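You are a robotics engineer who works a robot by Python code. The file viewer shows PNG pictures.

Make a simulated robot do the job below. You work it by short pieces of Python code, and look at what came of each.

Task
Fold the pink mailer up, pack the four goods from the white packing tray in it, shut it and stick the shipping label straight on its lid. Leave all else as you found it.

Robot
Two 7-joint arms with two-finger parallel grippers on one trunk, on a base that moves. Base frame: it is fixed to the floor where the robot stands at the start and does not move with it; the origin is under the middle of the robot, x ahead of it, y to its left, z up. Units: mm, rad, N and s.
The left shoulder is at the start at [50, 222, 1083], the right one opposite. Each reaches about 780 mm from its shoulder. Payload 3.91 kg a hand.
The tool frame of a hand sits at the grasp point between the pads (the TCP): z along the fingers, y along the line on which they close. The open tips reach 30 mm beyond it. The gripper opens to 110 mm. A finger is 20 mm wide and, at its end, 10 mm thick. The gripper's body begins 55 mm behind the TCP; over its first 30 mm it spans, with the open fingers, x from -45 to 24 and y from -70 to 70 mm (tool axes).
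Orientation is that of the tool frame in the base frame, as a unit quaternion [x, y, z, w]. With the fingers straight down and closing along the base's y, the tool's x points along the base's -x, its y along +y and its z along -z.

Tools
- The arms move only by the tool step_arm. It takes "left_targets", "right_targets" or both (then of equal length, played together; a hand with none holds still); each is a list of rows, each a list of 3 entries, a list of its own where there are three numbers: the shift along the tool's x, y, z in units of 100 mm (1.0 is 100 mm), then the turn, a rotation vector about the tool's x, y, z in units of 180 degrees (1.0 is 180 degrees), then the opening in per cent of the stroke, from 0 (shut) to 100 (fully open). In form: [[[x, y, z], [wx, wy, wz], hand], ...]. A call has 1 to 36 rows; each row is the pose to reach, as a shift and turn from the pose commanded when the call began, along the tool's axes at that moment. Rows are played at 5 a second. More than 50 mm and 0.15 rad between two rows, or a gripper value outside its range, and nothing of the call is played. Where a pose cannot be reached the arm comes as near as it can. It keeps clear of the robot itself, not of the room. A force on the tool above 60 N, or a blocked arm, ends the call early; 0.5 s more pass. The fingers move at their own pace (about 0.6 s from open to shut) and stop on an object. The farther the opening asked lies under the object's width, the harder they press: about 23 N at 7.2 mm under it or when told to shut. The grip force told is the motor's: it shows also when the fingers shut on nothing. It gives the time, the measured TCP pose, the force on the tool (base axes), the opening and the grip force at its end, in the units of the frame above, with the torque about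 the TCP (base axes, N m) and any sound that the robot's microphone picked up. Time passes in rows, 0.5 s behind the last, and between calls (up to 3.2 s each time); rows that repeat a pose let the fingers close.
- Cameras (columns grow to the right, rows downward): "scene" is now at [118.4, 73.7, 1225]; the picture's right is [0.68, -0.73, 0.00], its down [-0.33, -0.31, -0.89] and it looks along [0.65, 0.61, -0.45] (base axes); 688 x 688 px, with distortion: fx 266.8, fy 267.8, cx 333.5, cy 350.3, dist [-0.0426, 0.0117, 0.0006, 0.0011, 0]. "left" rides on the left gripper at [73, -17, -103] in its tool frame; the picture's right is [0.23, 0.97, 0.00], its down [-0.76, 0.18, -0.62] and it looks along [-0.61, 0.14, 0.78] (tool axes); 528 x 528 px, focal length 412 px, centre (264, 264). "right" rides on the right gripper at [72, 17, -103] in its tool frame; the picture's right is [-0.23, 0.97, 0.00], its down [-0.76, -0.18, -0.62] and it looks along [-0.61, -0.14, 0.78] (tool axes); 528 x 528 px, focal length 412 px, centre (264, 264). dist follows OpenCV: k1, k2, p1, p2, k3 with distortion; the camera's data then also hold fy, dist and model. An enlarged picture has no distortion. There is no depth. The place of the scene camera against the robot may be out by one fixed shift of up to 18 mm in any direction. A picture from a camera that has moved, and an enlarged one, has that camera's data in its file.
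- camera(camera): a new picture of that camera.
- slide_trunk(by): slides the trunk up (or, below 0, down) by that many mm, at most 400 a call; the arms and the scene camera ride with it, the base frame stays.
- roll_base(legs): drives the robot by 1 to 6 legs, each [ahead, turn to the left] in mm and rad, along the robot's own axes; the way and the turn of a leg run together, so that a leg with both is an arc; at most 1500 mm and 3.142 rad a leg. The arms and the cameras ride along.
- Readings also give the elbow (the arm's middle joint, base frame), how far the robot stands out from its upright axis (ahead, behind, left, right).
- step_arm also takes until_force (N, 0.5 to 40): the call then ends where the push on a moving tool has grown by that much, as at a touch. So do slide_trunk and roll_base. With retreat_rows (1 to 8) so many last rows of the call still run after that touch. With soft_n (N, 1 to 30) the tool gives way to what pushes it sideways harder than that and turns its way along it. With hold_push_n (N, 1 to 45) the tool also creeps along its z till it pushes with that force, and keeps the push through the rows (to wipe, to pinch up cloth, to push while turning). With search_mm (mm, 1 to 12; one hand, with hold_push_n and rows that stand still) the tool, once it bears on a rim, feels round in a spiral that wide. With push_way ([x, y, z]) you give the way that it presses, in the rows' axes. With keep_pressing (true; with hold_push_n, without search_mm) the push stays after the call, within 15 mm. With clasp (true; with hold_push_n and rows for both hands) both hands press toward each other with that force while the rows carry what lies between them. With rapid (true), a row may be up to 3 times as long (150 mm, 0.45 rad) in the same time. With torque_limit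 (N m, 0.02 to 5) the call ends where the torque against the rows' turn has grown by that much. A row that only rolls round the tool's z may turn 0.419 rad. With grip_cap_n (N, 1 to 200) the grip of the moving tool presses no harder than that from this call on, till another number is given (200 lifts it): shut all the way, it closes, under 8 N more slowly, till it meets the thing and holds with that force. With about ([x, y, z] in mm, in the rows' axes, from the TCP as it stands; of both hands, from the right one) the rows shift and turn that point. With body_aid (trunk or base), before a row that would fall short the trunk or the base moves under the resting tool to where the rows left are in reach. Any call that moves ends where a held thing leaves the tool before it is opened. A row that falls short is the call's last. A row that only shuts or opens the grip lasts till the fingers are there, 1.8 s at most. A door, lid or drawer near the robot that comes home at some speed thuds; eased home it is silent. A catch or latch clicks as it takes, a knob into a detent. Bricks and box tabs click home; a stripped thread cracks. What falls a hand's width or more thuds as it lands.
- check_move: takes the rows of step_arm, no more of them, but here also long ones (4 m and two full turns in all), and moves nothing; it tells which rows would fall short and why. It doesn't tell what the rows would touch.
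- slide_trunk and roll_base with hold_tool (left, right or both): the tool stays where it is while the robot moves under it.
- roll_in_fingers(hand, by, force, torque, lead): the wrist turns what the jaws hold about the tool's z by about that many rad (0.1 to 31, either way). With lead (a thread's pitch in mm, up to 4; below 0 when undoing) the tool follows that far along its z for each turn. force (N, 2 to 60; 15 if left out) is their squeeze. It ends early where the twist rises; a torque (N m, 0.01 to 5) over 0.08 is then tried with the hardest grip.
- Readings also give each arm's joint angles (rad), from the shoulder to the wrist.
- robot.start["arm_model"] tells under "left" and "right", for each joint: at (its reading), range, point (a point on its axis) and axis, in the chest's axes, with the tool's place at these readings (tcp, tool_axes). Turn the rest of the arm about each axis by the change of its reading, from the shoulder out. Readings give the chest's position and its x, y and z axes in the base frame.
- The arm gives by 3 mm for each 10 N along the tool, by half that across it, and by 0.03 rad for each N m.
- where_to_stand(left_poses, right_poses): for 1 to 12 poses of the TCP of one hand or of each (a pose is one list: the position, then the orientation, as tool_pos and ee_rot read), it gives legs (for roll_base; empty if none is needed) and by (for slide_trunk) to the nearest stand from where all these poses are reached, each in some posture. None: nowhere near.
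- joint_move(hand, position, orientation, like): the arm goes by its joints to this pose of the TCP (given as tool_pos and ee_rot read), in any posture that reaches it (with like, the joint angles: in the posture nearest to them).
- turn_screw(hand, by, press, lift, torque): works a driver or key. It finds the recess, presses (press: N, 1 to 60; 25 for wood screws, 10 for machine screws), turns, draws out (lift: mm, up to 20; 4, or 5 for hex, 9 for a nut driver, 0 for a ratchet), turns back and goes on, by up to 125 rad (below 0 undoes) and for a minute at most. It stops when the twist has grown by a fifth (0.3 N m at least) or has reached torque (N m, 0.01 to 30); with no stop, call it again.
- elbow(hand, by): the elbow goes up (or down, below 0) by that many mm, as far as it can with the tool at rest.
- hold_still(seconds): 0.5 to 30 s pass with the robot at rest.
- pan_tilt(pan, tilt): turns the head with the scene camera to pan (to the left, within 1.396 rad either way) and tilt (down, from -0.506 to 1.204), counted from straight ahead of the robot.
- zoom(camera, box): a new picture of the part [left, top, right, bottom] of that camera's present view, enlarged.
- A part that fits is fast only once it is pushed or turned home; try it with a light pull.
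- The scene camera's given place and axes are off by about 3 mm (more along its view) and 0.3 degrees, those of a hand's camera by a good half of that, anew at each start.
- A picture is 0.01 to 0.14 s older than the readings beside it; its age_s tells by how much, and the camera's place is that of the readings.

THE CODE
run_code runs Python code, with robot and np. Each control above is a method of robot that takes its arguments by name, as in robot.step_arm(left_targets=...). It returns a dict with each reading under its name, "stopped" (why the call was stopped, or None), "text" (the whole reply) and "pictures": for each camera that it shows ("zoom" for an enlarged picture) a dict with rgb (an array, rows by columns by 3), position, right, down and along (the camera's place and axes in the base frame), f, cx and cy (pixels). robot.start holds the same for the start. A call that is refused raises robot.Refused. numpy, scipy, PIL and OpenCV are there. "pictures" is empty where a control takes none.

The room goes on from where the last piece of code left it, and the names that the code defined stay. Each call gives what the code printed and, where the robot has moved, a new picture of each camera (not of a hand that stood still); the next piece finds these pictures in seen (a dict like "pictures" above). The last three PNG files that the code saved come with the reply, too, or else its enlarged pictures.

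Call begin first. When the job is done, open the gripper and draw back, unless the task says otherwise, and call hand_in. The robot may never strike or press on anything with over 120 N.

Request:
begin()

```text
The code runs in /workdir/runs/start0.
time_s: 0.0
left_tool_pos: [280.5, 431.2, 1168.7]
left_ee_rot: [0.0, 1.0, 0.001, 0.001]
left_contact_force: [-1.0, 0.6, 0.1]
left_wrist_torque: [-0.01, -0.01, -0.04]
left_grip_width: 110.0
left_gripper_force: 0.0
left_joint angles: [0.326, 2.178, 0.113, 1.705, 2.244, -1.906, 0.185]
left_elbow: [13.2, 467.2, 1254.0]
right_tool_pos: [402.2, 32.3, 1109.3]
right_ee_rot: [0.0, 1.0, 0.0, 0.0]
right_contact_force: [0.6, 0.0, -1.1]
right_wrist_torque: [-0.01, -0.02, -0.01]
right_grip_width: 110.1
right_gripper_force: 0.1
right_joint angles: [1.855, 0.049, -1.19, 1.33, 1.775, -2.011, 1.381]
right_elbow: [335.5, -219.0, 1175.7]
trunk travel left (down, up): [-325.0, 157.0]
robot x, y, heading: [-1.3, 1.0, 0.006]
stands out: [447.0, 293.0, 532.0, 293.0]
chest position: [1.2, -0.3, 1083.4]
chest axes: [[1.0, 0.0, 0.0], [0.0, 1.0, 0.0], [0.0, 0.0, 1.0]]
head pan, tilt: [0.754, 0.469]
at 0 s; pictures: scene, right, left
```

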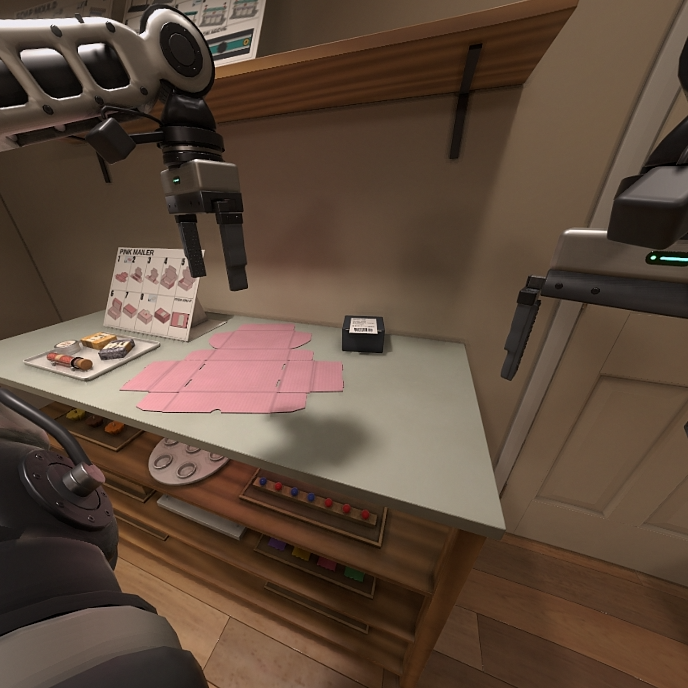

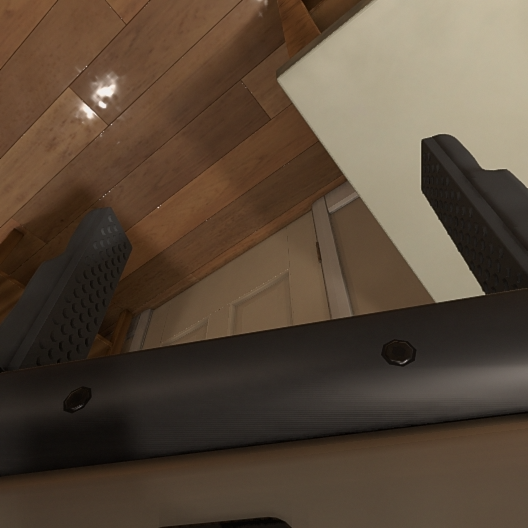

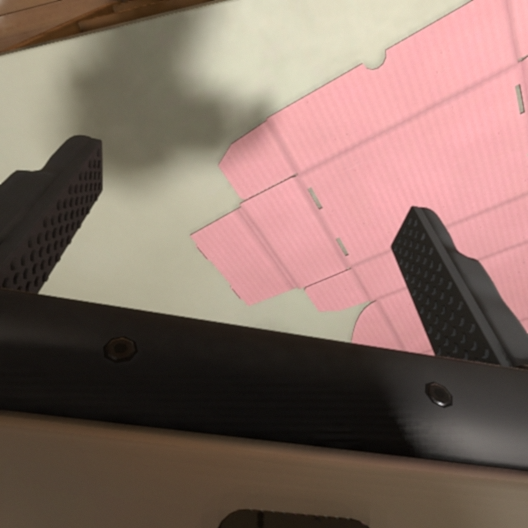

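```python
print(robot.start.keys())
for k,v in robot.start.items():
    if k not in('pictures','text'): print(k,v)
from PIL import Image
r=robot.zoom(camera='scene',box=[95,235,215,355]); Image.fromarray(r['pictures']['zoom']['rgb']).save('z1.png')
print({k:v for k,v in r['pictures']['zoom'].items() if k!='rgb'})
r=robot.zoom(camera='scene',box=[10,280,180,450]); Image.fromarray(r['pictures']['zoom']['rgb']).save('z2.png')
r=robot.zoom(camera='scene',box=[110,220,400,510]); Image.fromarray(r['pictures']['zoom']['rgb']).save('z3.png')
print({k:v for k,v in robot.start['pictures']['scene'].items() if k!='rgb'})
```

```text
dict_keys(['stopped', 'text', 'time_s', 'left_tool_pos', 'left_ee_rot', 'left_contact_force', 'left_wrist_torque', 'left_grip_width', 'left_gripper_force', 'left_joint angles', 'left_elbow', 'right_tool_pos', 'right_ee_rot', 'right_contact_force', 'right_wrist_torque', 'right_grip_width', 'right_gripper_force', 'right_joint angles', 'right_elbow', 'trunk travel left (down, up)', 'robot x, y, heading', 'stands out', 'chest position', 'chest axes', 'head pan, tilt', 'pictures', 'arm_model'])
stopped None
time_s 0.0
left_tool_pos [280.5, 431.2, 1168.7]
left_ee_rot [0.0, 1.0, 0.001, 0.001]
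left_contact_force [-1.0, 0.6, 0.1]
left_wrist_torque [-0.01, -0.01, -0.04]
left_grip_width 110.0
left_gripper_force 0.0
left_joint angles [0.326, 2.178, 0.113, 1.705, 2.244, -1.906, 0.185]
left_elbow [13.2, 467.2, 1254.0]
right_tool_pos [402.2, 32.3, 1109.3]
right_ee_rot [0.0, 1.0, 0.0, 0.0]
right_contact_force [0.6, 0.0, -1.1]
right_wrist_torque [-0.01, -0.02, -0.01]
right_grip_width 110.1
right_gripper_force 0.1
right_joint angles [1.855, 0.049, -1.19, 1.33, 1.775, -2.011, 1.381]
right_elbow [335.5, -219.0, 1175.7]
trunk travel left (down, up) [-325.0, 157.0]
robot x, y, heading [-1.3, 1.0, 0.006]
stands out [447.0, 293.0, 532.0, 293.0]
chest position [1.2, -0.3, 1083.4]
chest axes [[1.0, 0.0, 0.0], [0.0, 1.0, 0.0], [0.0, 0.0, 1.0]]
head pan, tilt [0.754, 0.469]
arm_model {'left': {'at': [0.32673, 2.17852, 0.11275, 1.70466, 2.24432, -1.90625, 0.185], 'range': [[-1.15192, 2.96706], [-0.40143, 2.56563], [-2.56563, 2.56563], [0.03491, 2.51327], [-2.86234, 2.86234], [-2.00713, 2.00713], [-3.00197, 3.00197]], 'point': [[50.0, 157.8, 0.0], [50.0, 222.2, 0.0], [33.6, 295.5, 48.3], [13.7, 465.3, 169.1], [98.0, 465.4, 211.3], [279.7, 431.5, 276.1], [279.8, 431.6, 221.1]], 'axis': [[0.0, -1.0, 0.0], [0.9471, 0.0, 0.321], [0.1833, -0.8209, -0.5408], [0.3684, 0.5674, -0.7365], [-0.9277, 0.1732, -0.3306], [-0.1828, -0.9831, -0.0019], [-0.0019, -0.0016, 1.0]], 'slides': [False, False, False, False, False, False, False], 'tcp': [280.0, 431.8, 86.1], 'tool_axes': [[-1.0, -0.0012, -0.0019], [-0.0012, 1.0, 0.0016], [0.0019, 0.0016, -1.0]]}, 'right': {'at': [1.85441, 0.04939, -1.19049, 1.32994, 1.77483, -2.00992, 1.38108], 'range': [[-1.15192, 2.96706], [-0.40143, 2.56563], [-2.56563, 2.56563], [0.03491, 2.51327], [-2.86234, 2.86234], [-2.00713, 2.00713], [-3.00197, 3.00197]], 'point':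 [[50.0, -157.8, 0.0], [50.0, -222.2, 0.0], [135.6, -226.6, 25.0], [334.2, -218.4, 90.6], [368.8, -141.9, 133.4], [402.2, 32.2, 216.7], [402.2, 32.2, 161.7]], 'axis': [[0.0, -1.0, 0.0], [0.2798, 0.0, -0.96], [0.9589, -0.0494, 0.2795], [-0.2774, -0.3707, 0.8863], [0.1705, 0.8889, 0.4252], [0.9821, -0.1884, 0.0], [0.0, 0.0, -1.0]], 'slides': [False, False, False, False, False, False, False], 'tcp': [402.2, 32.2, 26.7], 'tool_axes': [[-1.0, -0.0001, 0.0], [-0.0001, 1.0, 0.0], [0.0, 0.0, -1.0]]}}
{'position': array([ 118.4,   73.7, 1225. ]), 'right': array([ 0.6845, -0.729 ,  0.    ]), 'down': array([-0.3298, -0.3097, -0.8918]), 'along': array([ 0.6501,  0.6104, -0.4524]), 'f': 1436.7, 'cx': 1332.2, 'cy': 652.0, 'age_s': 0.093}
{'position': array([ 118.4,   73.7, 1225. ]), 'right': array([ 0.6845, -0.729 ,  0.    ]), 'down': array([-0.3298, -0.3097, -0.8918]), 'along': array([ 0.6501,  0.6104, -0.4524]), 'f': 266.8, 'cx': 333.5, 'cy': 350.3, 'fy': 267.8, 'dist': array([-0.0426,  0.0117,  0.0006,  0.0011,  0.    ]), 'model': 'radial', 'age_s': 0.093}
at 0 s; pictures: z1.png, z2.png, z3.png
```

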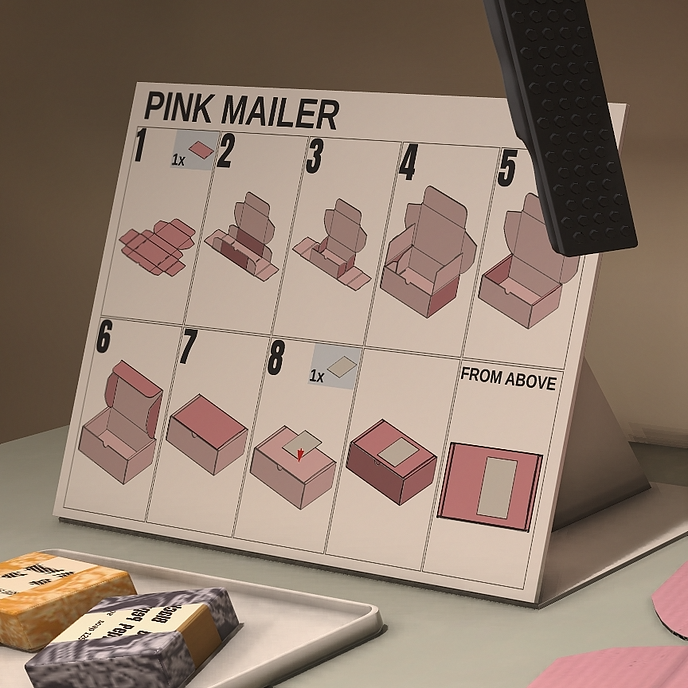

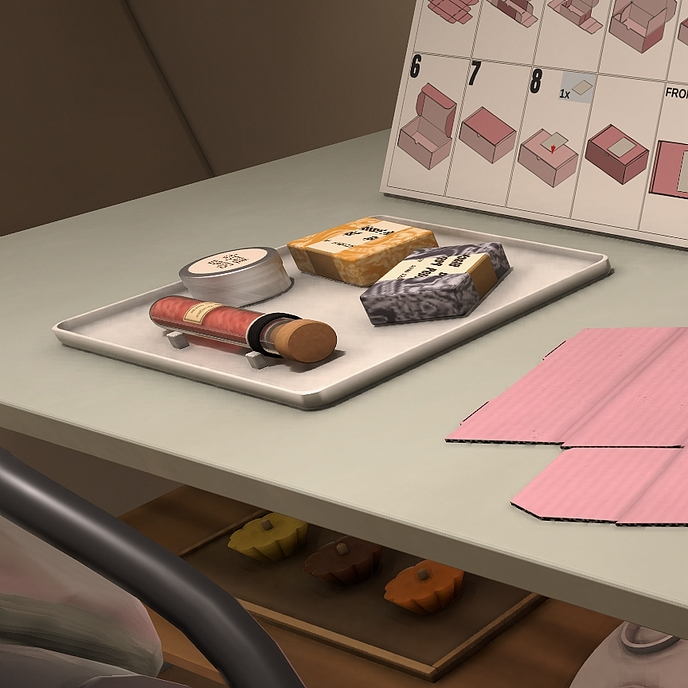

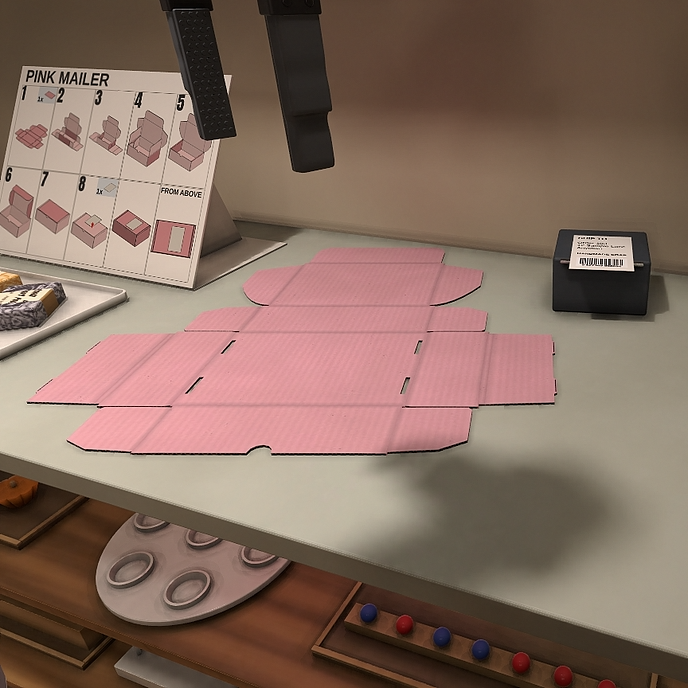

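```python
r=robot.zoom(camera='scene',box=[108,250,158,300]); Image.fromarray(r['pictures']['zoom']['rgb']).save('z1.png')
r=robot.zoom(camera='scene',box=[150,250,200,300]); Image.fromarray(r['pictures']['zoom']['rgb']).save('z2.png')
r=robot.zoom(camera='scene',box=[102,285,197,345]); Image.fromarray(r['pictures']['zoom']['rgb']).save('z3.png')
```

```text
at 0 s; pictures: z1.png, z2.png, z3.png
```

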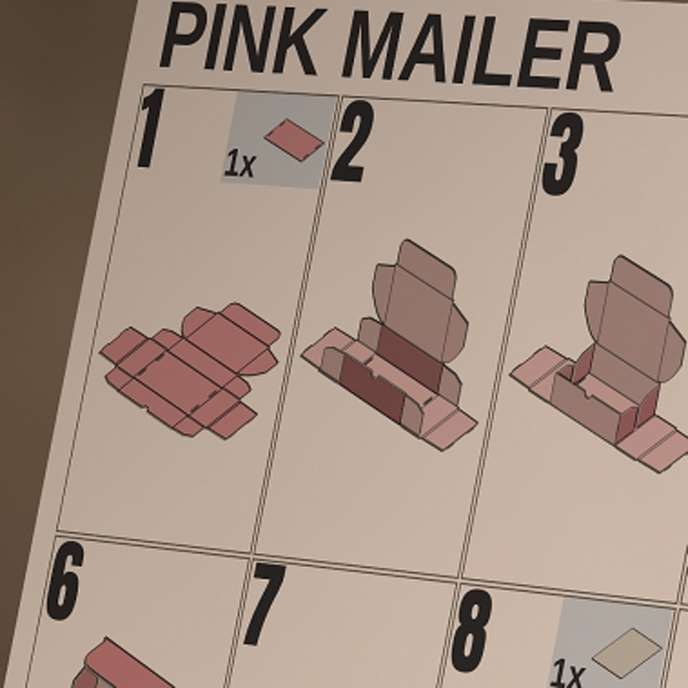

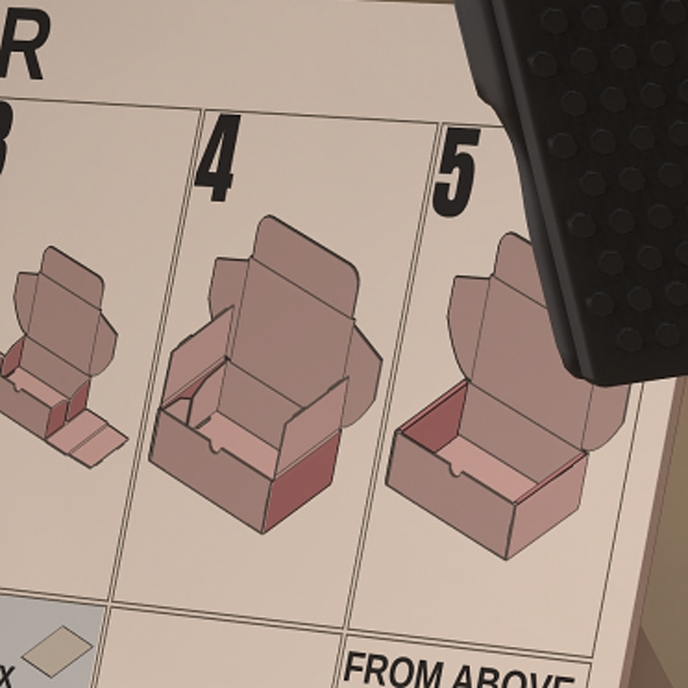

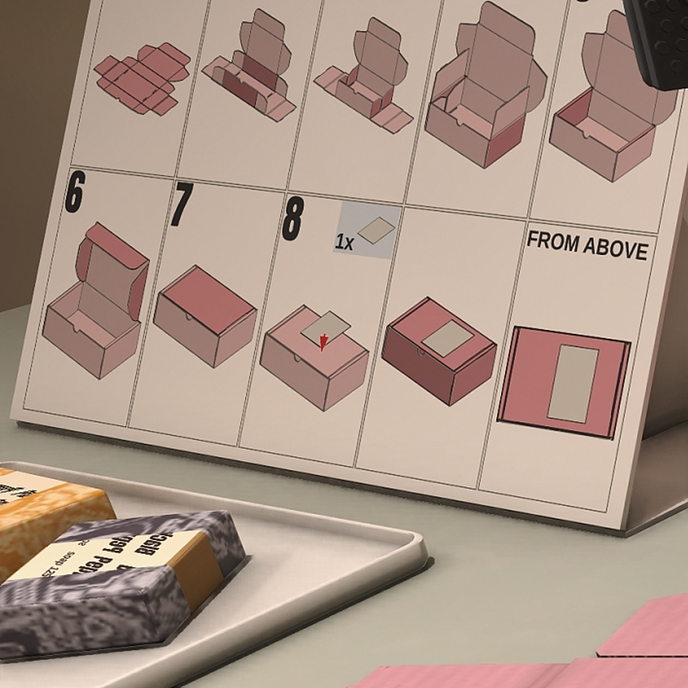

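```python
import cv2, numpy as np
from PIL import Image, ImageDraw
from scipy.spatial.transform import Rotation as Rot
np.set_printoptions(precision=3,suppress=True,linewidth=160)
def ray(p,u,v):
    if 'dist' in p and p.get('dist') is not None:
        K=np.array([[p['f'],0,p['cx']],[0,p.get('fy',p['f']),p['cy']],[0,0,1.]])
        x,y=cv2.undistortPointsIter(np.array([[[u,v]]],float),K,np.array(p['dist'],float),None,None,(3,100,1e-9))[0,0]
    else:
        x=(u-p['cx'])/p['f'];y=(v-p['cy'])/p.get('fy',p['f'])
    d=x*np.array(p['right'])+y*np.array(p['down'])+np.array(p['along'])
    return np.array(p['position'],float),d/np.linalg.norm(d)
def onz(p,u,v,z):
    o,d=ray(p,u,v);return o+d*(z-o[2])/d[2]
def proj(p,X):
    X=np.atleast_2d(np.array(X,float))-np.array(p['position'])
    c=np.stack([X@np.array(p['right']),X@np.array(p['down']),X@np.array(p['along'])],1)
    x=c[:,0]/c[:,2];y=c[:,1]/c[:,2]
    if 'dist' in p and p.get('dist') is not None:
        k1,k2,p1,p2,k3=p['dist'];r2=x*x+y*y;k=1+k1*r2+k2*r2*r2+k3*r2**3
        x,y=x*k+2*p1*x*y+p2*(r2+2*x*x),y*k+p1*(r2+2*y*y)+2*p2*x*y
    return np.stack([x*p['f']+p['cx'],y*p.get('fy',p['f'])+p['cy']],1)
def tri(obs):
    A=np.zeros((3,3));b=np.zeros(3);R=[]
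    for p,u,v in obs:
        o,d=ray(p,u,v);M=np.eye(3)-np.outer(d,d);A+=M;b+=M@o;R.append((o,M))
    X=np.linalg.solve(A,b)
    return X,[round(float(np.linalg.norm(M@(X-o))),1) for o,M in R]
def save(p,name,scale=1):
    im=Image.fromarray(p['rgb'])
    if scale!=1: im=im.resize((int(im.width*scale),int(im.height*scale)),Image.LANCZOS)
    im.save(name)
def zm(cam,box,name=None):
    r=robot.zoom(camera=cam,box=list(map(float,box)));p=r['pictures']['zoom']
    if name: save(p,name)
    return p
S0=robot.start['pictures']
pz=zm('scene',[110,220,400,510])
for a,b in [((554,403),(191,236)),((554,336),(246,304)),((259,447),(375,65)),((403,395),(310,188)),((415,354),(338,238))]:
    print(tri([(pz,*a),(S0['left'],*b)]))
print(tri([(S0['scene'],504,530),(S0['right'],278,75)]))
```

```text
(array([494.005, 396.204, 872.675]), [1.8, 1.8])
(array([587.688, 480.708, 875.392]), [0.0, 0.0])
(array([266.956, 532.621, 878.89 ]), [5.1, 5.1])
(array([400.773, 513.424, 873.741]), [2.5, 2.5])
(array([453.685, 563.513, 877.484]), [2.5, 2.5])
(array([420.497,  43.913, 855.106]), [1.8, 1.8])
at 0 s; pictures: 008_zoom.png
```

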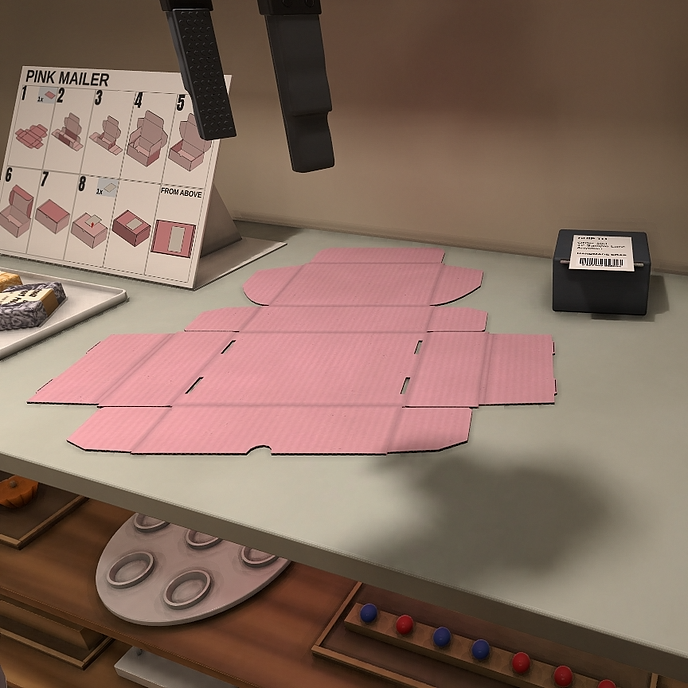

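```python
def ortho(p,c,half,z,res=1.0,ang=0.,name=None,grid=50):
    # image: up = direction ang, centre c
    n=int(2*half/res)
    j,i=np.meshgrid(np.arange(n),np.arange(n))
    a=(n/2-i)*res; b=(n/2-j)*res
    ca,sa=np.cos(ang),np.sin(ang)
    X=np.stack([c[0]+a*ca-b*sa,c[1]+a*sa+b*ca,np.full(a.shape,float(z))],-1).reshape(-1,3)
    uv=proj(p,X).reshape(n,n,2).astype(np.float32)
    dep=((X-np.array(p['position']))@np.array(p['along'])).reshape(n,n)
    uv[dep<20]=-100
    im=cv2.remap(np.ascontiguousarray(p['rgb']),uv[...,0],uv[...,1],cv2.INTER_CUBIC)
    if grid and ang==0:
        im=im.copy();ov=im.copy()
        for x in np.arange(np.ceil((c[0]-half)/grid)*grid,c[0]+half,grid):
            r=int(round(n/2-(x-c[0])/res));cv2.line(ov,(0,r),(n,r),(0,255,255),1);cv2.putText(im,'%d'%x,(2,r-2),0,0.4,(255,255,0),1);cv2.putText(ov,'%d'%x,(2,r-2),0,0.4,(255,255,0),1)
        for y in np.arange(np.ceil((c[1]-half)/grid)*grid,c[1]+half,grid):
            r=int(round(n/2-(y-c[1])/res));cv2.line(ov,(r,0),(r,n),(0,255,255),1);cv2.putText(im,'%d'%y,(r+2,12),0,0.4,(255,255,0),1);cv2.putText(ov,'%d'%y,(r+2,12),0,0.4,(255,255,0),1)
        im=cv2.addWeighted(im,0.7,ov,0.3,0)
    if name: Image.fromarray(im).save(name)
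    return im
ortho(S0['scene'],(400,650),800,872,res=1.6,name='o.png',grid=100);
for uv in [(504,530),(466,344),(0,380),(200,445),(100,313),(0,341)]: print(uv,onz(S0['scene'],*uv,872))
```

```text
(504, 530) [406.842  46.948 872.   ]
(466, 344) [937.881 280.631 872.   ]
(0, 380) [ -60.845 1045.561  872.   ]
(200, 445) [202.275 471.278 872.   ]
(100, 313) [ 205.168 1504.677  872.   ]
(0, 341) [ -76.7   1399.451  872.   ]
at 0 s; pictures: o.png
```

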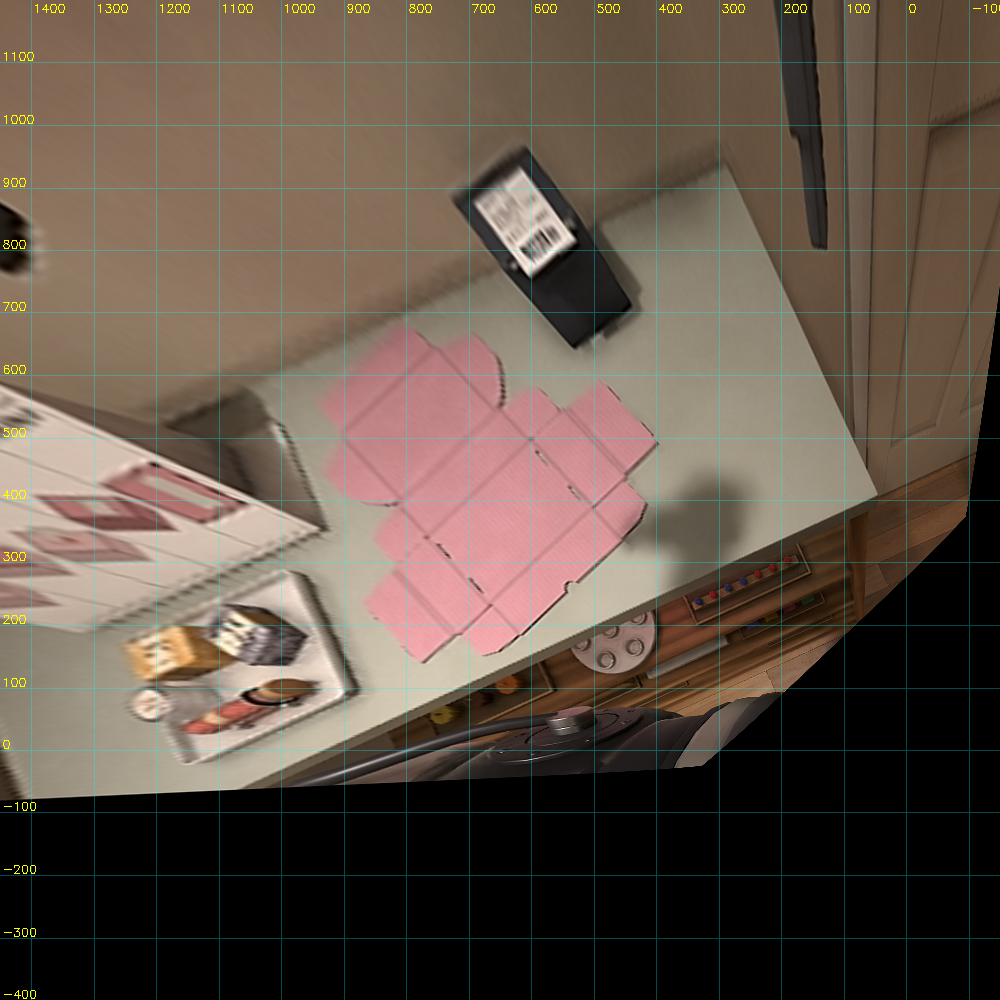

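```python
r=robot.pan_tilt(pan=1.35,tilt=0.9); print(r['text']); 
save(robot.camera(camera='scene')['pictures']['scene'],'a.png')
r=robot.pan_tilt(pan=0.3,tilt=1.2)
save(robot.camera(camera='scene')['pictures']['scene'],'b.png')
r=robot.pan_tilt(pan=0.5,tilt=0.0)
```

```text
time_s: 1.4
left_tool_pos: [280.5, 431.2, 1168.7]
left_ee_rot: [0.0, 1.0, 0.001, 0.001]
left_contact_force: [0.1, 0.3, 0.2]
left_wrist_torque: [-0.02, 0.0, -0.02]
left_grip_width: 110.0
left_gripper_force: 0.0
left_joint angles: [0.326, 2.178, 0.113, 1.705, 2.244, -1.906, 0.185]
left_elbow: [13.2, 467.2, 1254.0]
right_tool_pos: [402.2, 32.3, 1109.3]
right_ee_rot: [0.0, 1.0, 0.0, 0.0]
right_contact_force: [1.1, 0.1, -0.4]
right_wrist_torque: [-0.03, -0.03, 0.0]
right_grip_width: 110.1
right_gripper_force: 0.1
right_joint angles: [1.855, 0.049, -1.19, 1.33, 1.775, -2.011, 1.381]
right_elbow: [335.5, -219.0, 1175.7]
trunk travel left (down, up): [-325.0, 157.0]
robot x, y, heading: [-1.3, 1.0, 0.006]
stands out: [447.0, 293.0, 532.0, 293.0]
chest position: [1.2, -0.3, 1083.4]
chest axes: [[1.0, 0.0, 0.0], [0.0, 1.0, 0.0], [0.0, 0.0, 1.0]]
head pan, tilt: [1.351, 0.902]
at 5 s; pictures: scene, a.png, b.png
```

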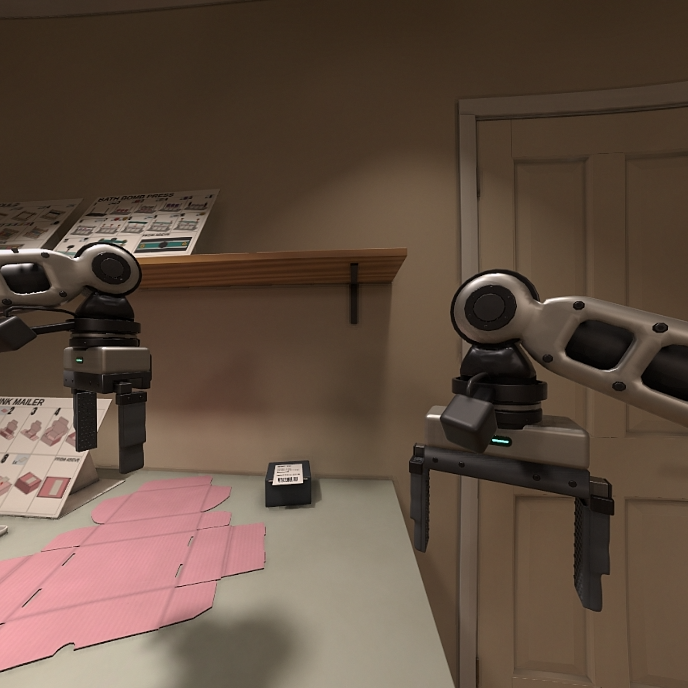

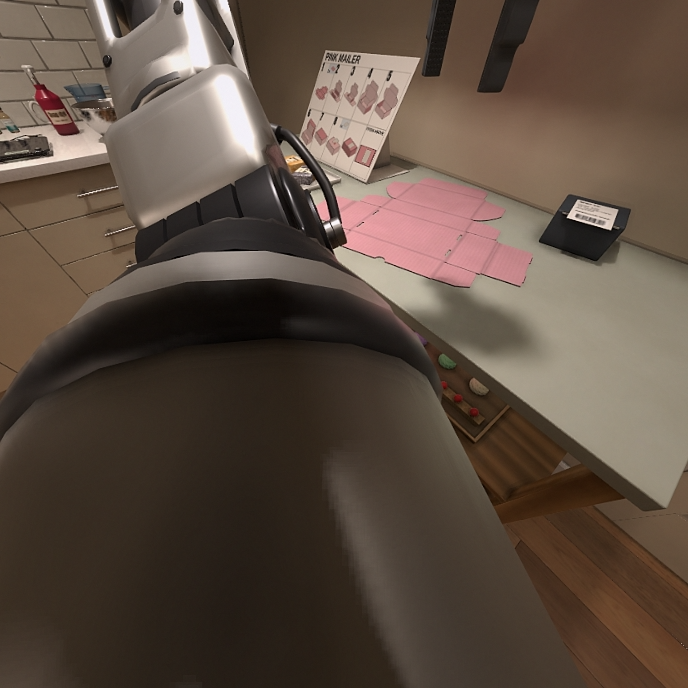

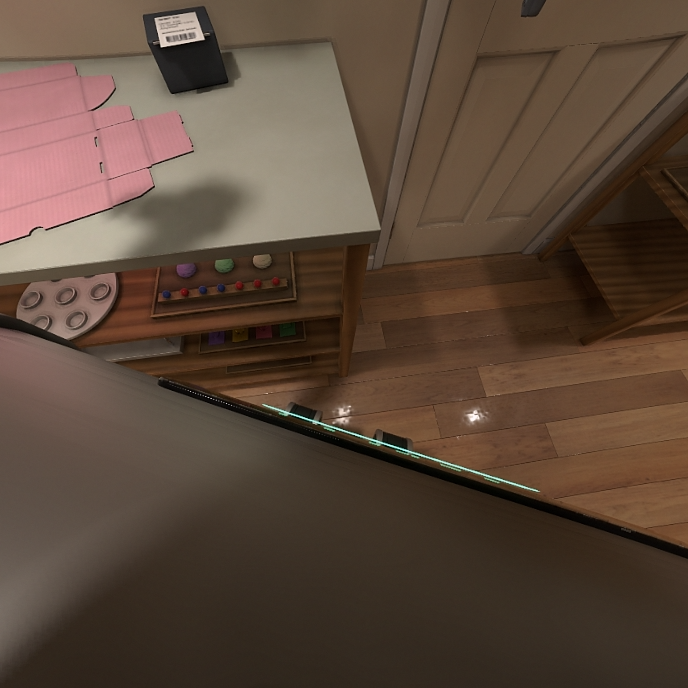

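```python
import time
TH=0.0; ORG=np.zeros(3)
def RW(): return Rot.from_euler('z',TH).as_matrix()
def toW(p): return RW().T@(np.array(p,float)-ORG)
def toB(p): return RW()@np.array(p,float)+ORG
def picW(p):
    q=dict(p); q['position']=toW(p['position'])
    for k in('right','down','along'): q[k]=RW().T@np.array(p[k])
    return q
LAST=dict(robot.start); CMD={}; GR={'left':100.,'right':100.}
def upd(r):
    for k,v in r.items():
        if k!='pictures': LAST[k]=v
    return r
def meas(h): return toW(LAST[h+'_tool_pos']), RW().T@Rot.from_quat(LAST[h+'_ee_rot']).as_matrix()
def force(h): return RW().T@np.array(LAST[h+'_contact_force'])
def cur(h): return CMD[h] if h in CMD else meas(h)
def st(hs=('left','right')):
    for h in hs:
        p,R=meas(h)
        print(h,'p',p.round(1),'z',R[:,2].round(2),'y',R[:,1].round(2),'F',force(h).round(1),'w',LAST[h+'_grip_width'],'gf',LAST[h+'_gripper_force'],'elb',toW(LAST[h+'_elbow']).round(0))
def ori(z,y):
    z=np.array(z,float);z/=np.linalg.norm(z);y=np.array(y,float);y=y-z*(y@z);y/=np.linalg.norm(y)
    return np.stack([np.cross(y,z),y,z],1)
def down(yaw=0): return Rot.from_euler('z',yaw,degrees=True).as_matrix()@ori([0,0,-1],[0,1,0])
def rot(ax,deg):
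    if isinstance(ax,str): return Rot.from_euler(ax,deg,degrees=True).as_matrix()
    ax=np.array(ax,float);return Rot.from_rotvec(ax/np.linalg.norm(ax)*np.radians(deg)).as_matrix()
def ang(R1,R2): return np.linalg.norm(Rot.from_matrix(R1.T@R2).as_rotvec())
def interp(a,b,t):
    rv=Rot.from_matrix(a[1].T@b[1]).as_rotvec()
    return (a[0]+(b[0]-a[0])*t, a[1]@Rot.from_rotvec(rv*t).as_matrix(), b[2])
def rel(base,w):
    p0,R0=base[:2]
    return [list(map(float,R0.T@(w[0]-p0)/100)),list(map(float,Rot.from_matrix(R0.T@w[1]).as_rotvec()/np.pi)),float(np.clip(w[2],0,100))]
def fill(h,wps):
    p,R=cur(h);g=GR[h];out=[]
    for w in wps:
        w=list(w)+[None]*(3-len(w))
        p=p if w[0] is None else np.array(w[0],float); R=R if w[1] is None else w[1]; g=g if w[2] is None else w[2]/1.1
        out.append((p,R,g))
    return out
def plan(paths,step=40,astep=0.13):
    hs=list(paths);W={h:fill(h,paths[h]) for h in hs};prev={h:(*cur(h),GR[h]) for h in hs};seq={h:[] for h in hs}
    for i in range(len(W[hs[0]])):
        n=max(max(int(np.ceil(np.linalg.norm(W[h][i][0]-prev[h][0])/step-1e-6)),int(np.ceil(ang(W[h][i][1],prev[h][1])/astep-1e-6)),1) for h in hs)
        for h in hs:
            seq[h]+=[interp(prev[h],W[h][i],(k+1)/n) for k in range(n)];prev[h]=W[h][i]
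    return seq
def go(left=None,right=None,step=40,astep=0.13,quiet=False,**kw):
    "waypoints (pos,R,opening mm)"
    paths={h:w for h,w in(('left',left),('right',right)) if w is not None}
    seq=plan(paths,step,astep);hs=list(seq);N=len(seq[hs[0]])
    for i in range(0,N,36):
        a={h+'_targets':[rel(cur(h),w) for w in seq[h][i:i+36]] for h in hs}
        r=upd(robot.step_arm(**a,**kw))
        for h in hs:
            w=seq[h][i:i+36][-1];GR[h]=w[2];m=meas(h)
            if r['stopped'] or any(k in kw for k in('hold_push_n','soft_n','body_aid')) or np.linalg.norm(m[0]-w[0])>8 or ang(m[1],w[1])>0.06:
                CMD.pop(h,None)
                if not r['stopped'] and not kw: print('!! off target',h,(m[0]-w[0]).round(1),round(ang(m[1],w[1]),3))
            else: CMD[h]=(w[0],w[1])
        ex=extra(r)
        if ex: print('  >>',ex)
        if r['stopped']: print('STOPPED',r['stopped']);break
    if not quiet: st(hs)
    return r
KN=('time_s','left_','right_','trunk travel','robot x','stands out','chest ','head pan')
def extra(r): return ' | '.join(l for l in r['text'].split('\n') if l.strip() and not l.startswith(KN))
def chk(left=None,right=None):
    paths={h:w for h,w in(('left',left),('right',right)) if w is not None}
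    a={h+'_targets':[rel(cur(h),w) for w in fill(h,paths[h])] for h in paths}
    r=robot.check_move(**a);return r['text']
def jm(h,p,R,like=None):
    a=dict(hand=h,position=list(map(float,toB(p))),orientation=list(map(float,Rot.from_matrix(RW()@R).as_quat())))
    if like is not None: a['like']=list(map(float,like))
    r=upd(robot.joint_move(**a));CMD.pop(h,None);ex=extra(r)
    if ex: print('  >>',ex)
    st([h]);return r
def cam(c,name=None,scale=1):
    p=picW(robot.camera(camera=c)['pictures'][c])
    if name: save(p,name,scale)
    return p
def zm(c,box,name=None):
    p=picW(robot.zoom(camera=c,box=list(map(float,box)))['pictures']['zoom'])
    if name: save(p,name)
    return p
def body(f,**k):
    r=upd(getattr(robot,f)(**k));CMD.clear();ex=extra(r)
    if ex or r['stopped']: print('  >>',ex,r['stopped'])
    return r
body('slide_trunk',by=120)
st()
go(left=[([330,230,1200],down())],right=[([330,-230,1200],down())])
print(LAST['text'])
body('pan_tilt',pan=0.4,tilt=0.6)
```

```text
left p [ 280.2  431.2 1288.6] z [ 0.  0. -1.] y [-0.  1.  0.] F [-0.4  0.7  0.9] w 110.0 gf 0.1 elb [  14.  464. 1372.]
right p [ 402.1   32.4 1229.8] z [ 0.  0. -1.] y [0. 1. 0.] F [ 0.  -0.3  0.3] w 110.1 gf 0.1 elb [ 334. -217. 1292.]
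  >> left joints allow a turn about the tool's z of: [4.014, -2.269] | right joints allow a turn about the tool's z of: [1.92, -4.189]
left p [ 329.3  228.7 1202. ] z [ 0.  0. -1.] y [-0.  1.  0.] F [0.1 0.2 0.8] w 110.0 gf 0.1 elb [ 120.  426. 1413.]
right p [ 327.9 -229.9 1199.2] z [ 0.  0. -1.] y [-0.  1.  0.] F [-0.1  0.5 -0.3] w 110.1 gf 0.0 elb [ 200. -469. 1286.]
time_s: 8.9
left_tool_pos: [329.3, 228.7, 1202.0]
left_ee_rot: [0.0, 1.0, 0.001, 0.001]
left_contact_force: [0.1, 0.2, 0.8]
left_wrist_torque: [-0.05, -0.01, 0.0]
left_grip_width: 110.0
left_gripper_force: 0.1
left_joint angles: [-0.25, 2.353, 0.661, 2.056, 2.365, -1.454, 0.803]
left_elbow: [119.9, 426.3, 1413.4]
right_tool_pos: [327.9, -229.9, 1199.2]
right_ee_rot: [-0.001, 1.0, 0.0, 0.0]
right_contact_force: [-0.1, 0.5, -0.3]
right_wrist_torque: [0.0, 0.02, 0.03]
right_grip_width: 110.1
right_gripper_force: 0.0
right_joint angles: [2.08, 1.03, -1.473, 2.061, 2.075, -1.899, 1.127]
right_elbow: [199.8, -468.7, 1285.8]
left joints allow a turn about the tool's z of: [4.014, -2.269]
right joints allow a turn about the tool's z of: [1.92, -4.189]
trunk travel left (down, up): [-445.0, 37.0]
robot x, y, heading: [-1.3, 1.1, 0.006]
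stands out: [378.0, 293.0, 499.0, 529.0]
chest position: [-0.3, 0.8, 1202.9]
chest axes: [[1.0, 0.0001, 0.0], [-0.0001, 1.0, -0.0005], [0.0, 0.0005, 1.0]]
head pan, tilt: [0.499, 0.002]
at 10 s; pictures: scene, right, left
```

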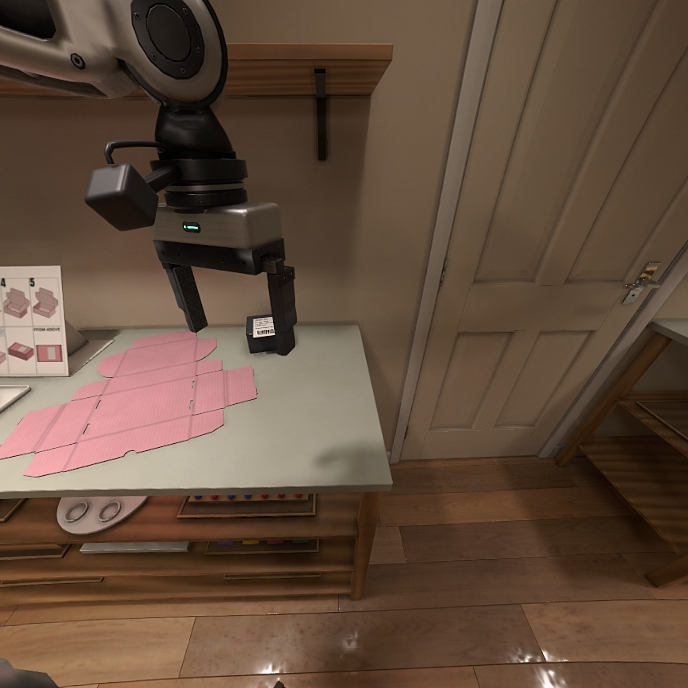

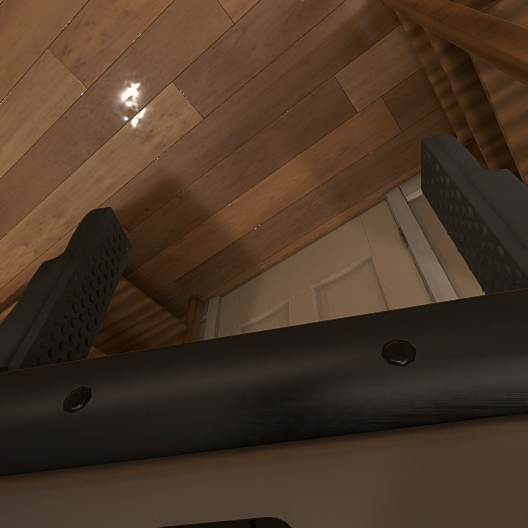

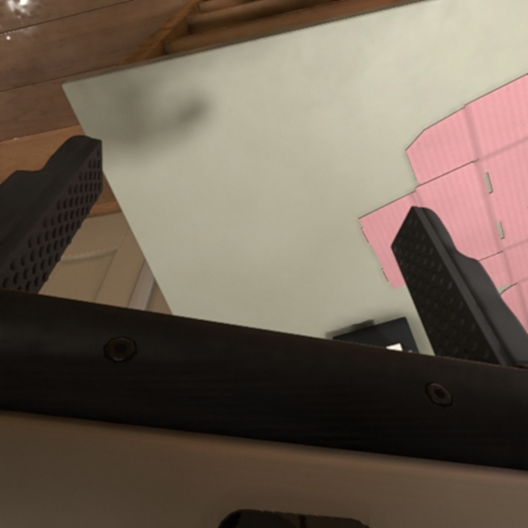

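```python
r=body('roll_base',legs=[[0,0.432],[-70,0],[0,0.8]]);print(LAST['robot x, y, heading'])
body('pan_tilt',pan=0.8,tilt=0.7)
```

```text
[-64.6, -28.5, 1.266]
at 16 s; pictures: scene, right, left
```

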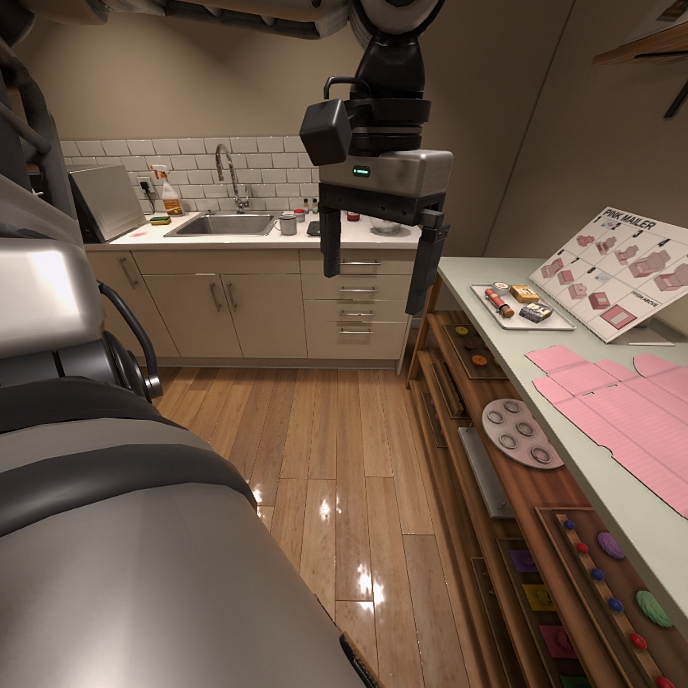

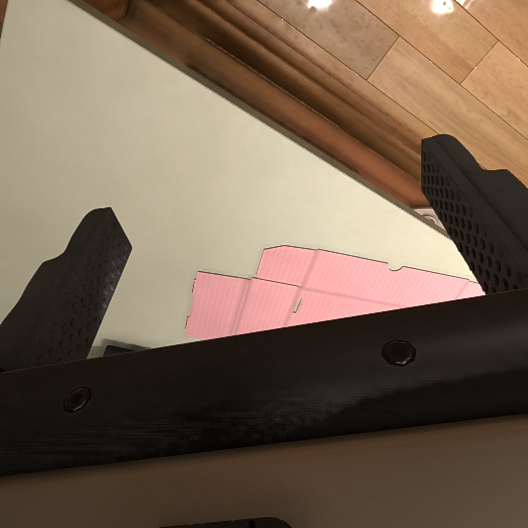

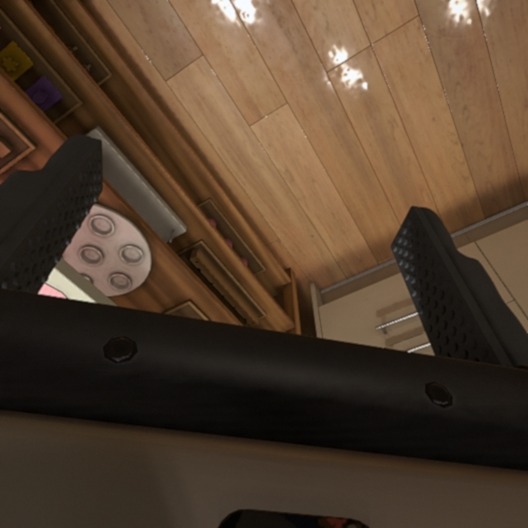

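```python
r=body('roll_base',legs=[[0,2.009-1.266],[380,0]]);print(LAST['robot x, y, heading'])
r=body('roll_base',legs=[[0,0.438-LAST['robot x, y, heading'][2]]]);print(LAST['robot x, y, heading'])
body('pan_tilt',pan=0.0,tilt=0.75)
x,y,TH=LAST['robot x, y, heading'];ORG=np.array([x,y,0.]);st()
p=cam('scene');ortho(p,(700,100),600,872,res=1.2,name='o.png',grid=100);
```

```text
[-235.8, 304.6, 2.059]
[-238.8, 301.1, 0.367]
left p [ 331.6  230.5 1201.4] z [ 0.  0. -1.] y [-0.  1.  0.] F [ 0.5  0.2 -0.3] w 110.0 gf 0.1 elb [ 117.  424. 1410.]
right p [ 331.2 -229.5 1200.1] z [ 0.  0. -1.] y [-0.  1.  0.] F [ 0.2  0.  -0.2] w 110.1 gf 0.0 elb [ 201. -467. 1290.]
at 27 s; pictures: scene, right, left, o.png
```

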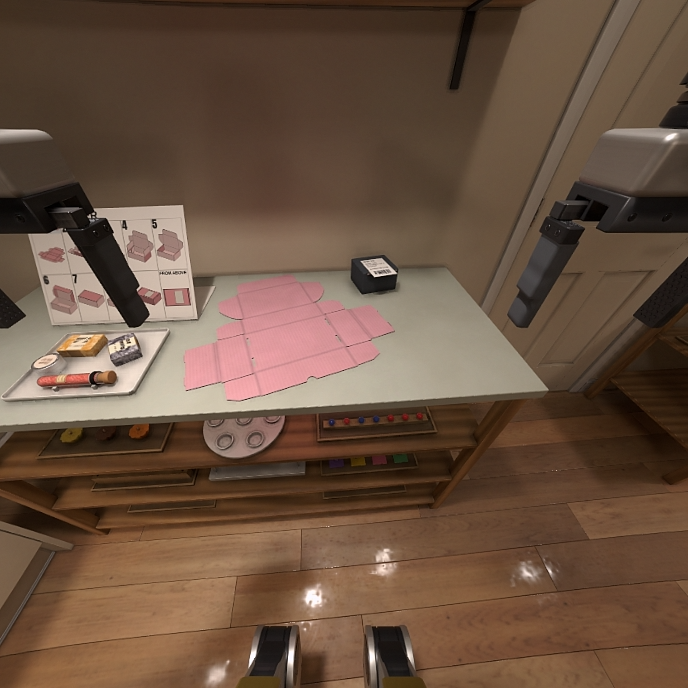

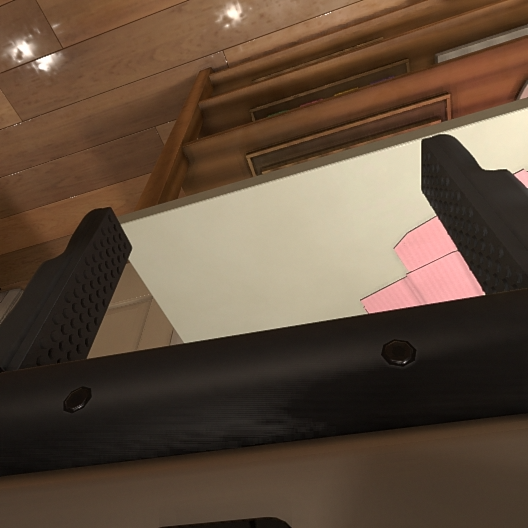

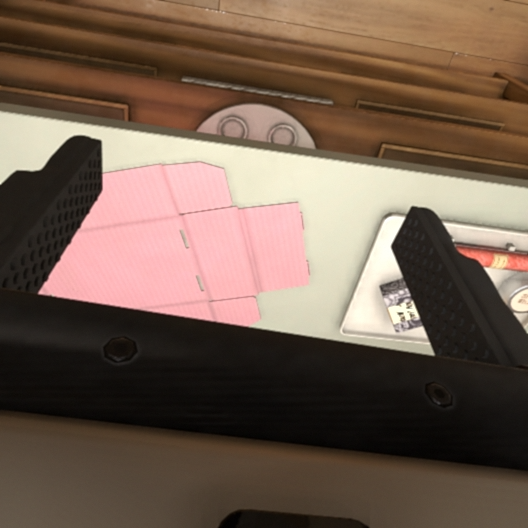

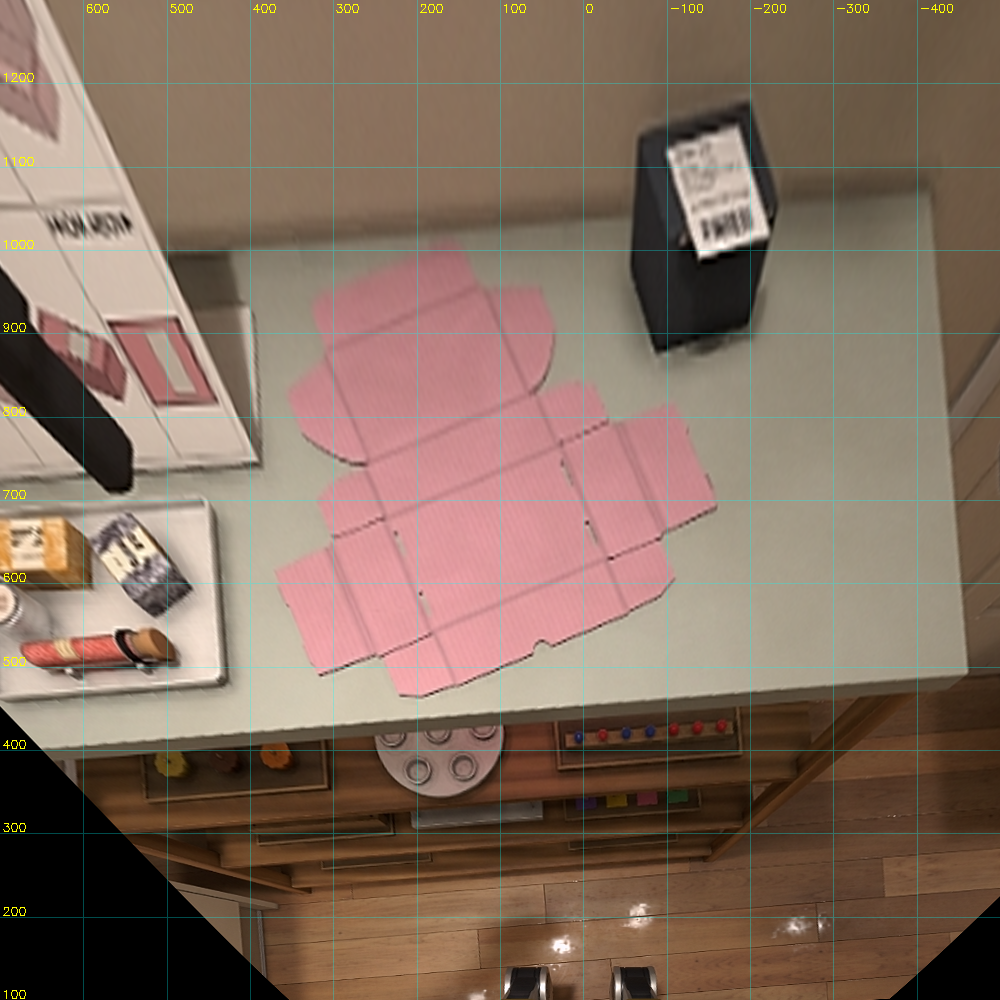

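```python
print(onz(p,275,625,60),onz(p,275,625,0),onz(p,437,506,0),onz(p,105,533,0))
r=body('roll_base',legs=[[0,0.085]]);print(LAST['robot x, y, heading'])
r=body('roll_base',legs=[[130,0]]);print(LAST['robot x, y, heading'])
body('pan_tilt',pan=0.0,tilt=0.85)
x,y,TH=LAST['robot x, y, heading'];ORG=np.array([x,y,0.]);st()
p=cam('scene');ortho(p,(600,50),500,872,res=1.0,name='o.png',grid=100);
```

```text
[145.468 197.534  60.   ] [145.849 206.924   0.   ] [ 527.37  -464.094    0.   ] [410.237 978.91    0.   ]
[-235.9, 301.7, 0.456]
[-121.7, 355.1, 0.455]
left p [ 333.2  231.6 1201.9] z [ 0. -0. -1.] y [-0.  1. -0.] F [ 0.5 -0.9  0.4] w 110.0 gf 0.1 elb [ 121.  429. 1413.]
right p [ 330.9 -226.9 1200.7] z [ 0. -0. -1.] y [-0.  1. -0.] F [ 0.1 -0.8  0.4] w 110.1 gf 0.0 elb [ 200. -463. 1288.]
at 31 s; pictures: scene, right, left, o.png
```

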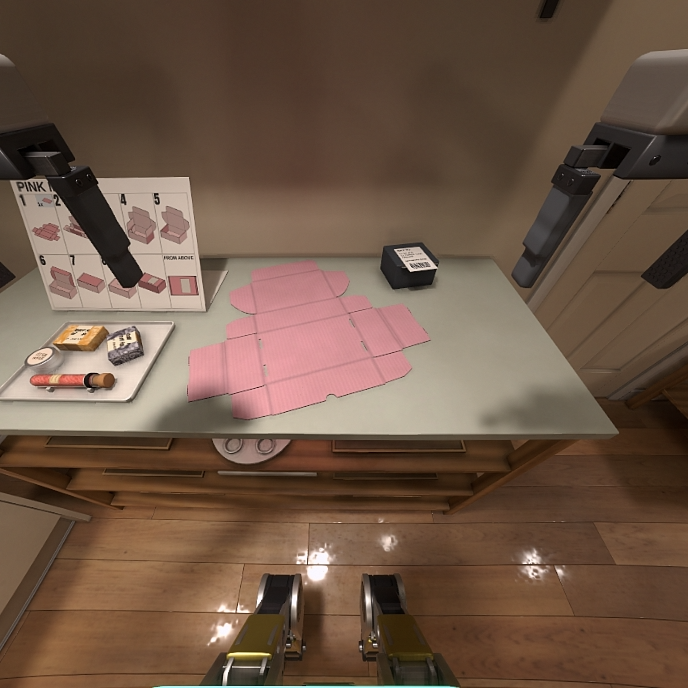

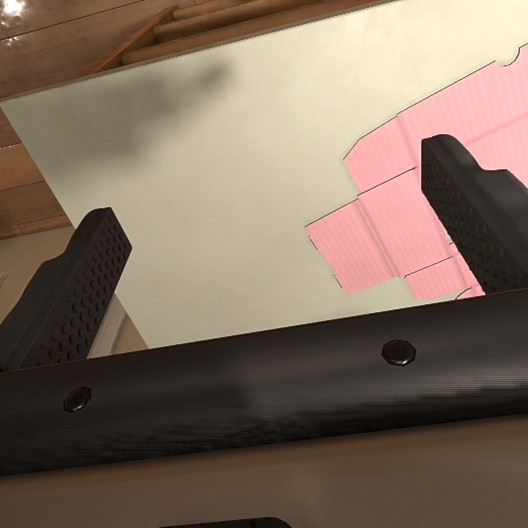

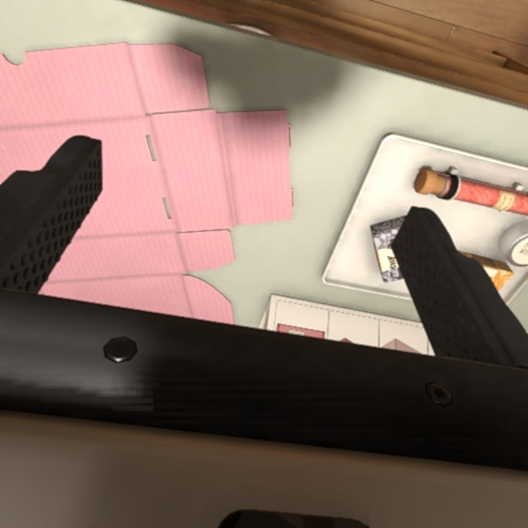

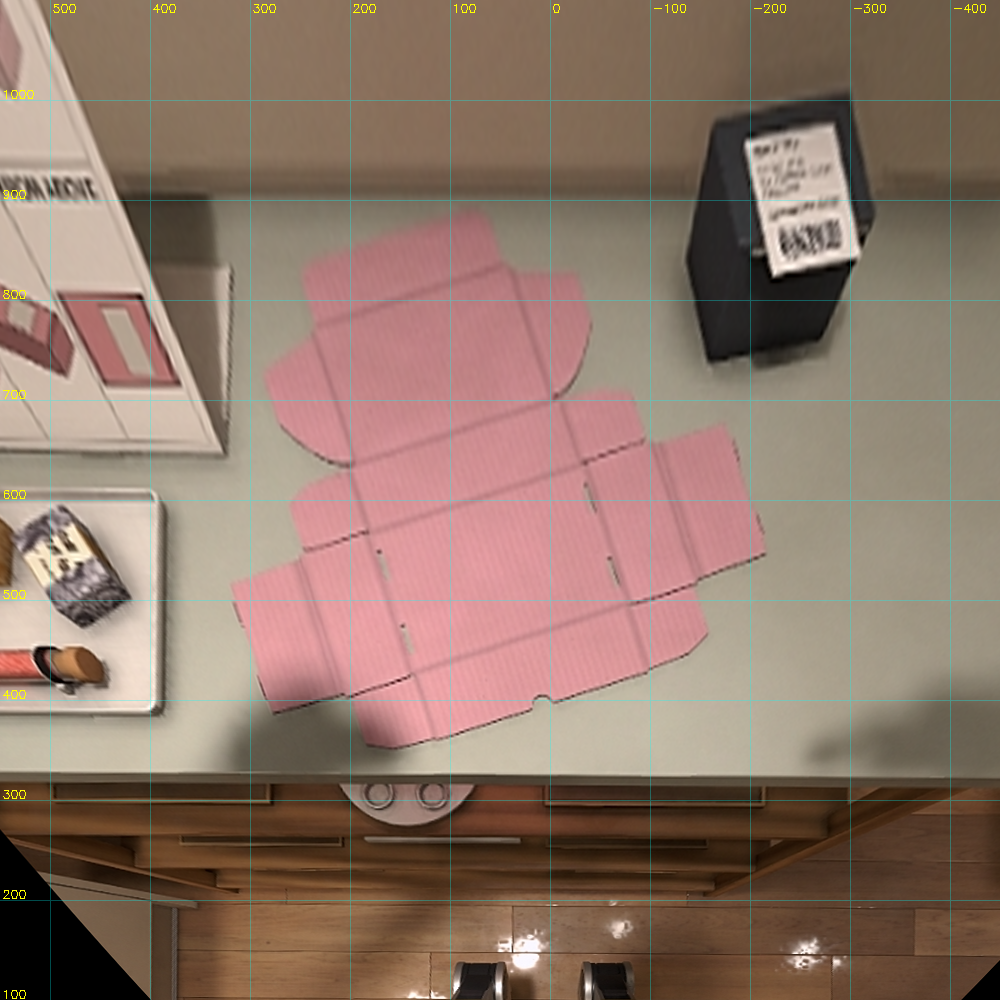

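```python
pl=cam('left');pr=cam('right')
za=zm('scene',[180,290,320,430],'a.png');zb=zm('scene',[305,280,445,420],'b.png');zc=zm('scene',[220,230,380,390],'c.png')
```

```text
at 31 s; pictures: a.png, b.png, c.png
```

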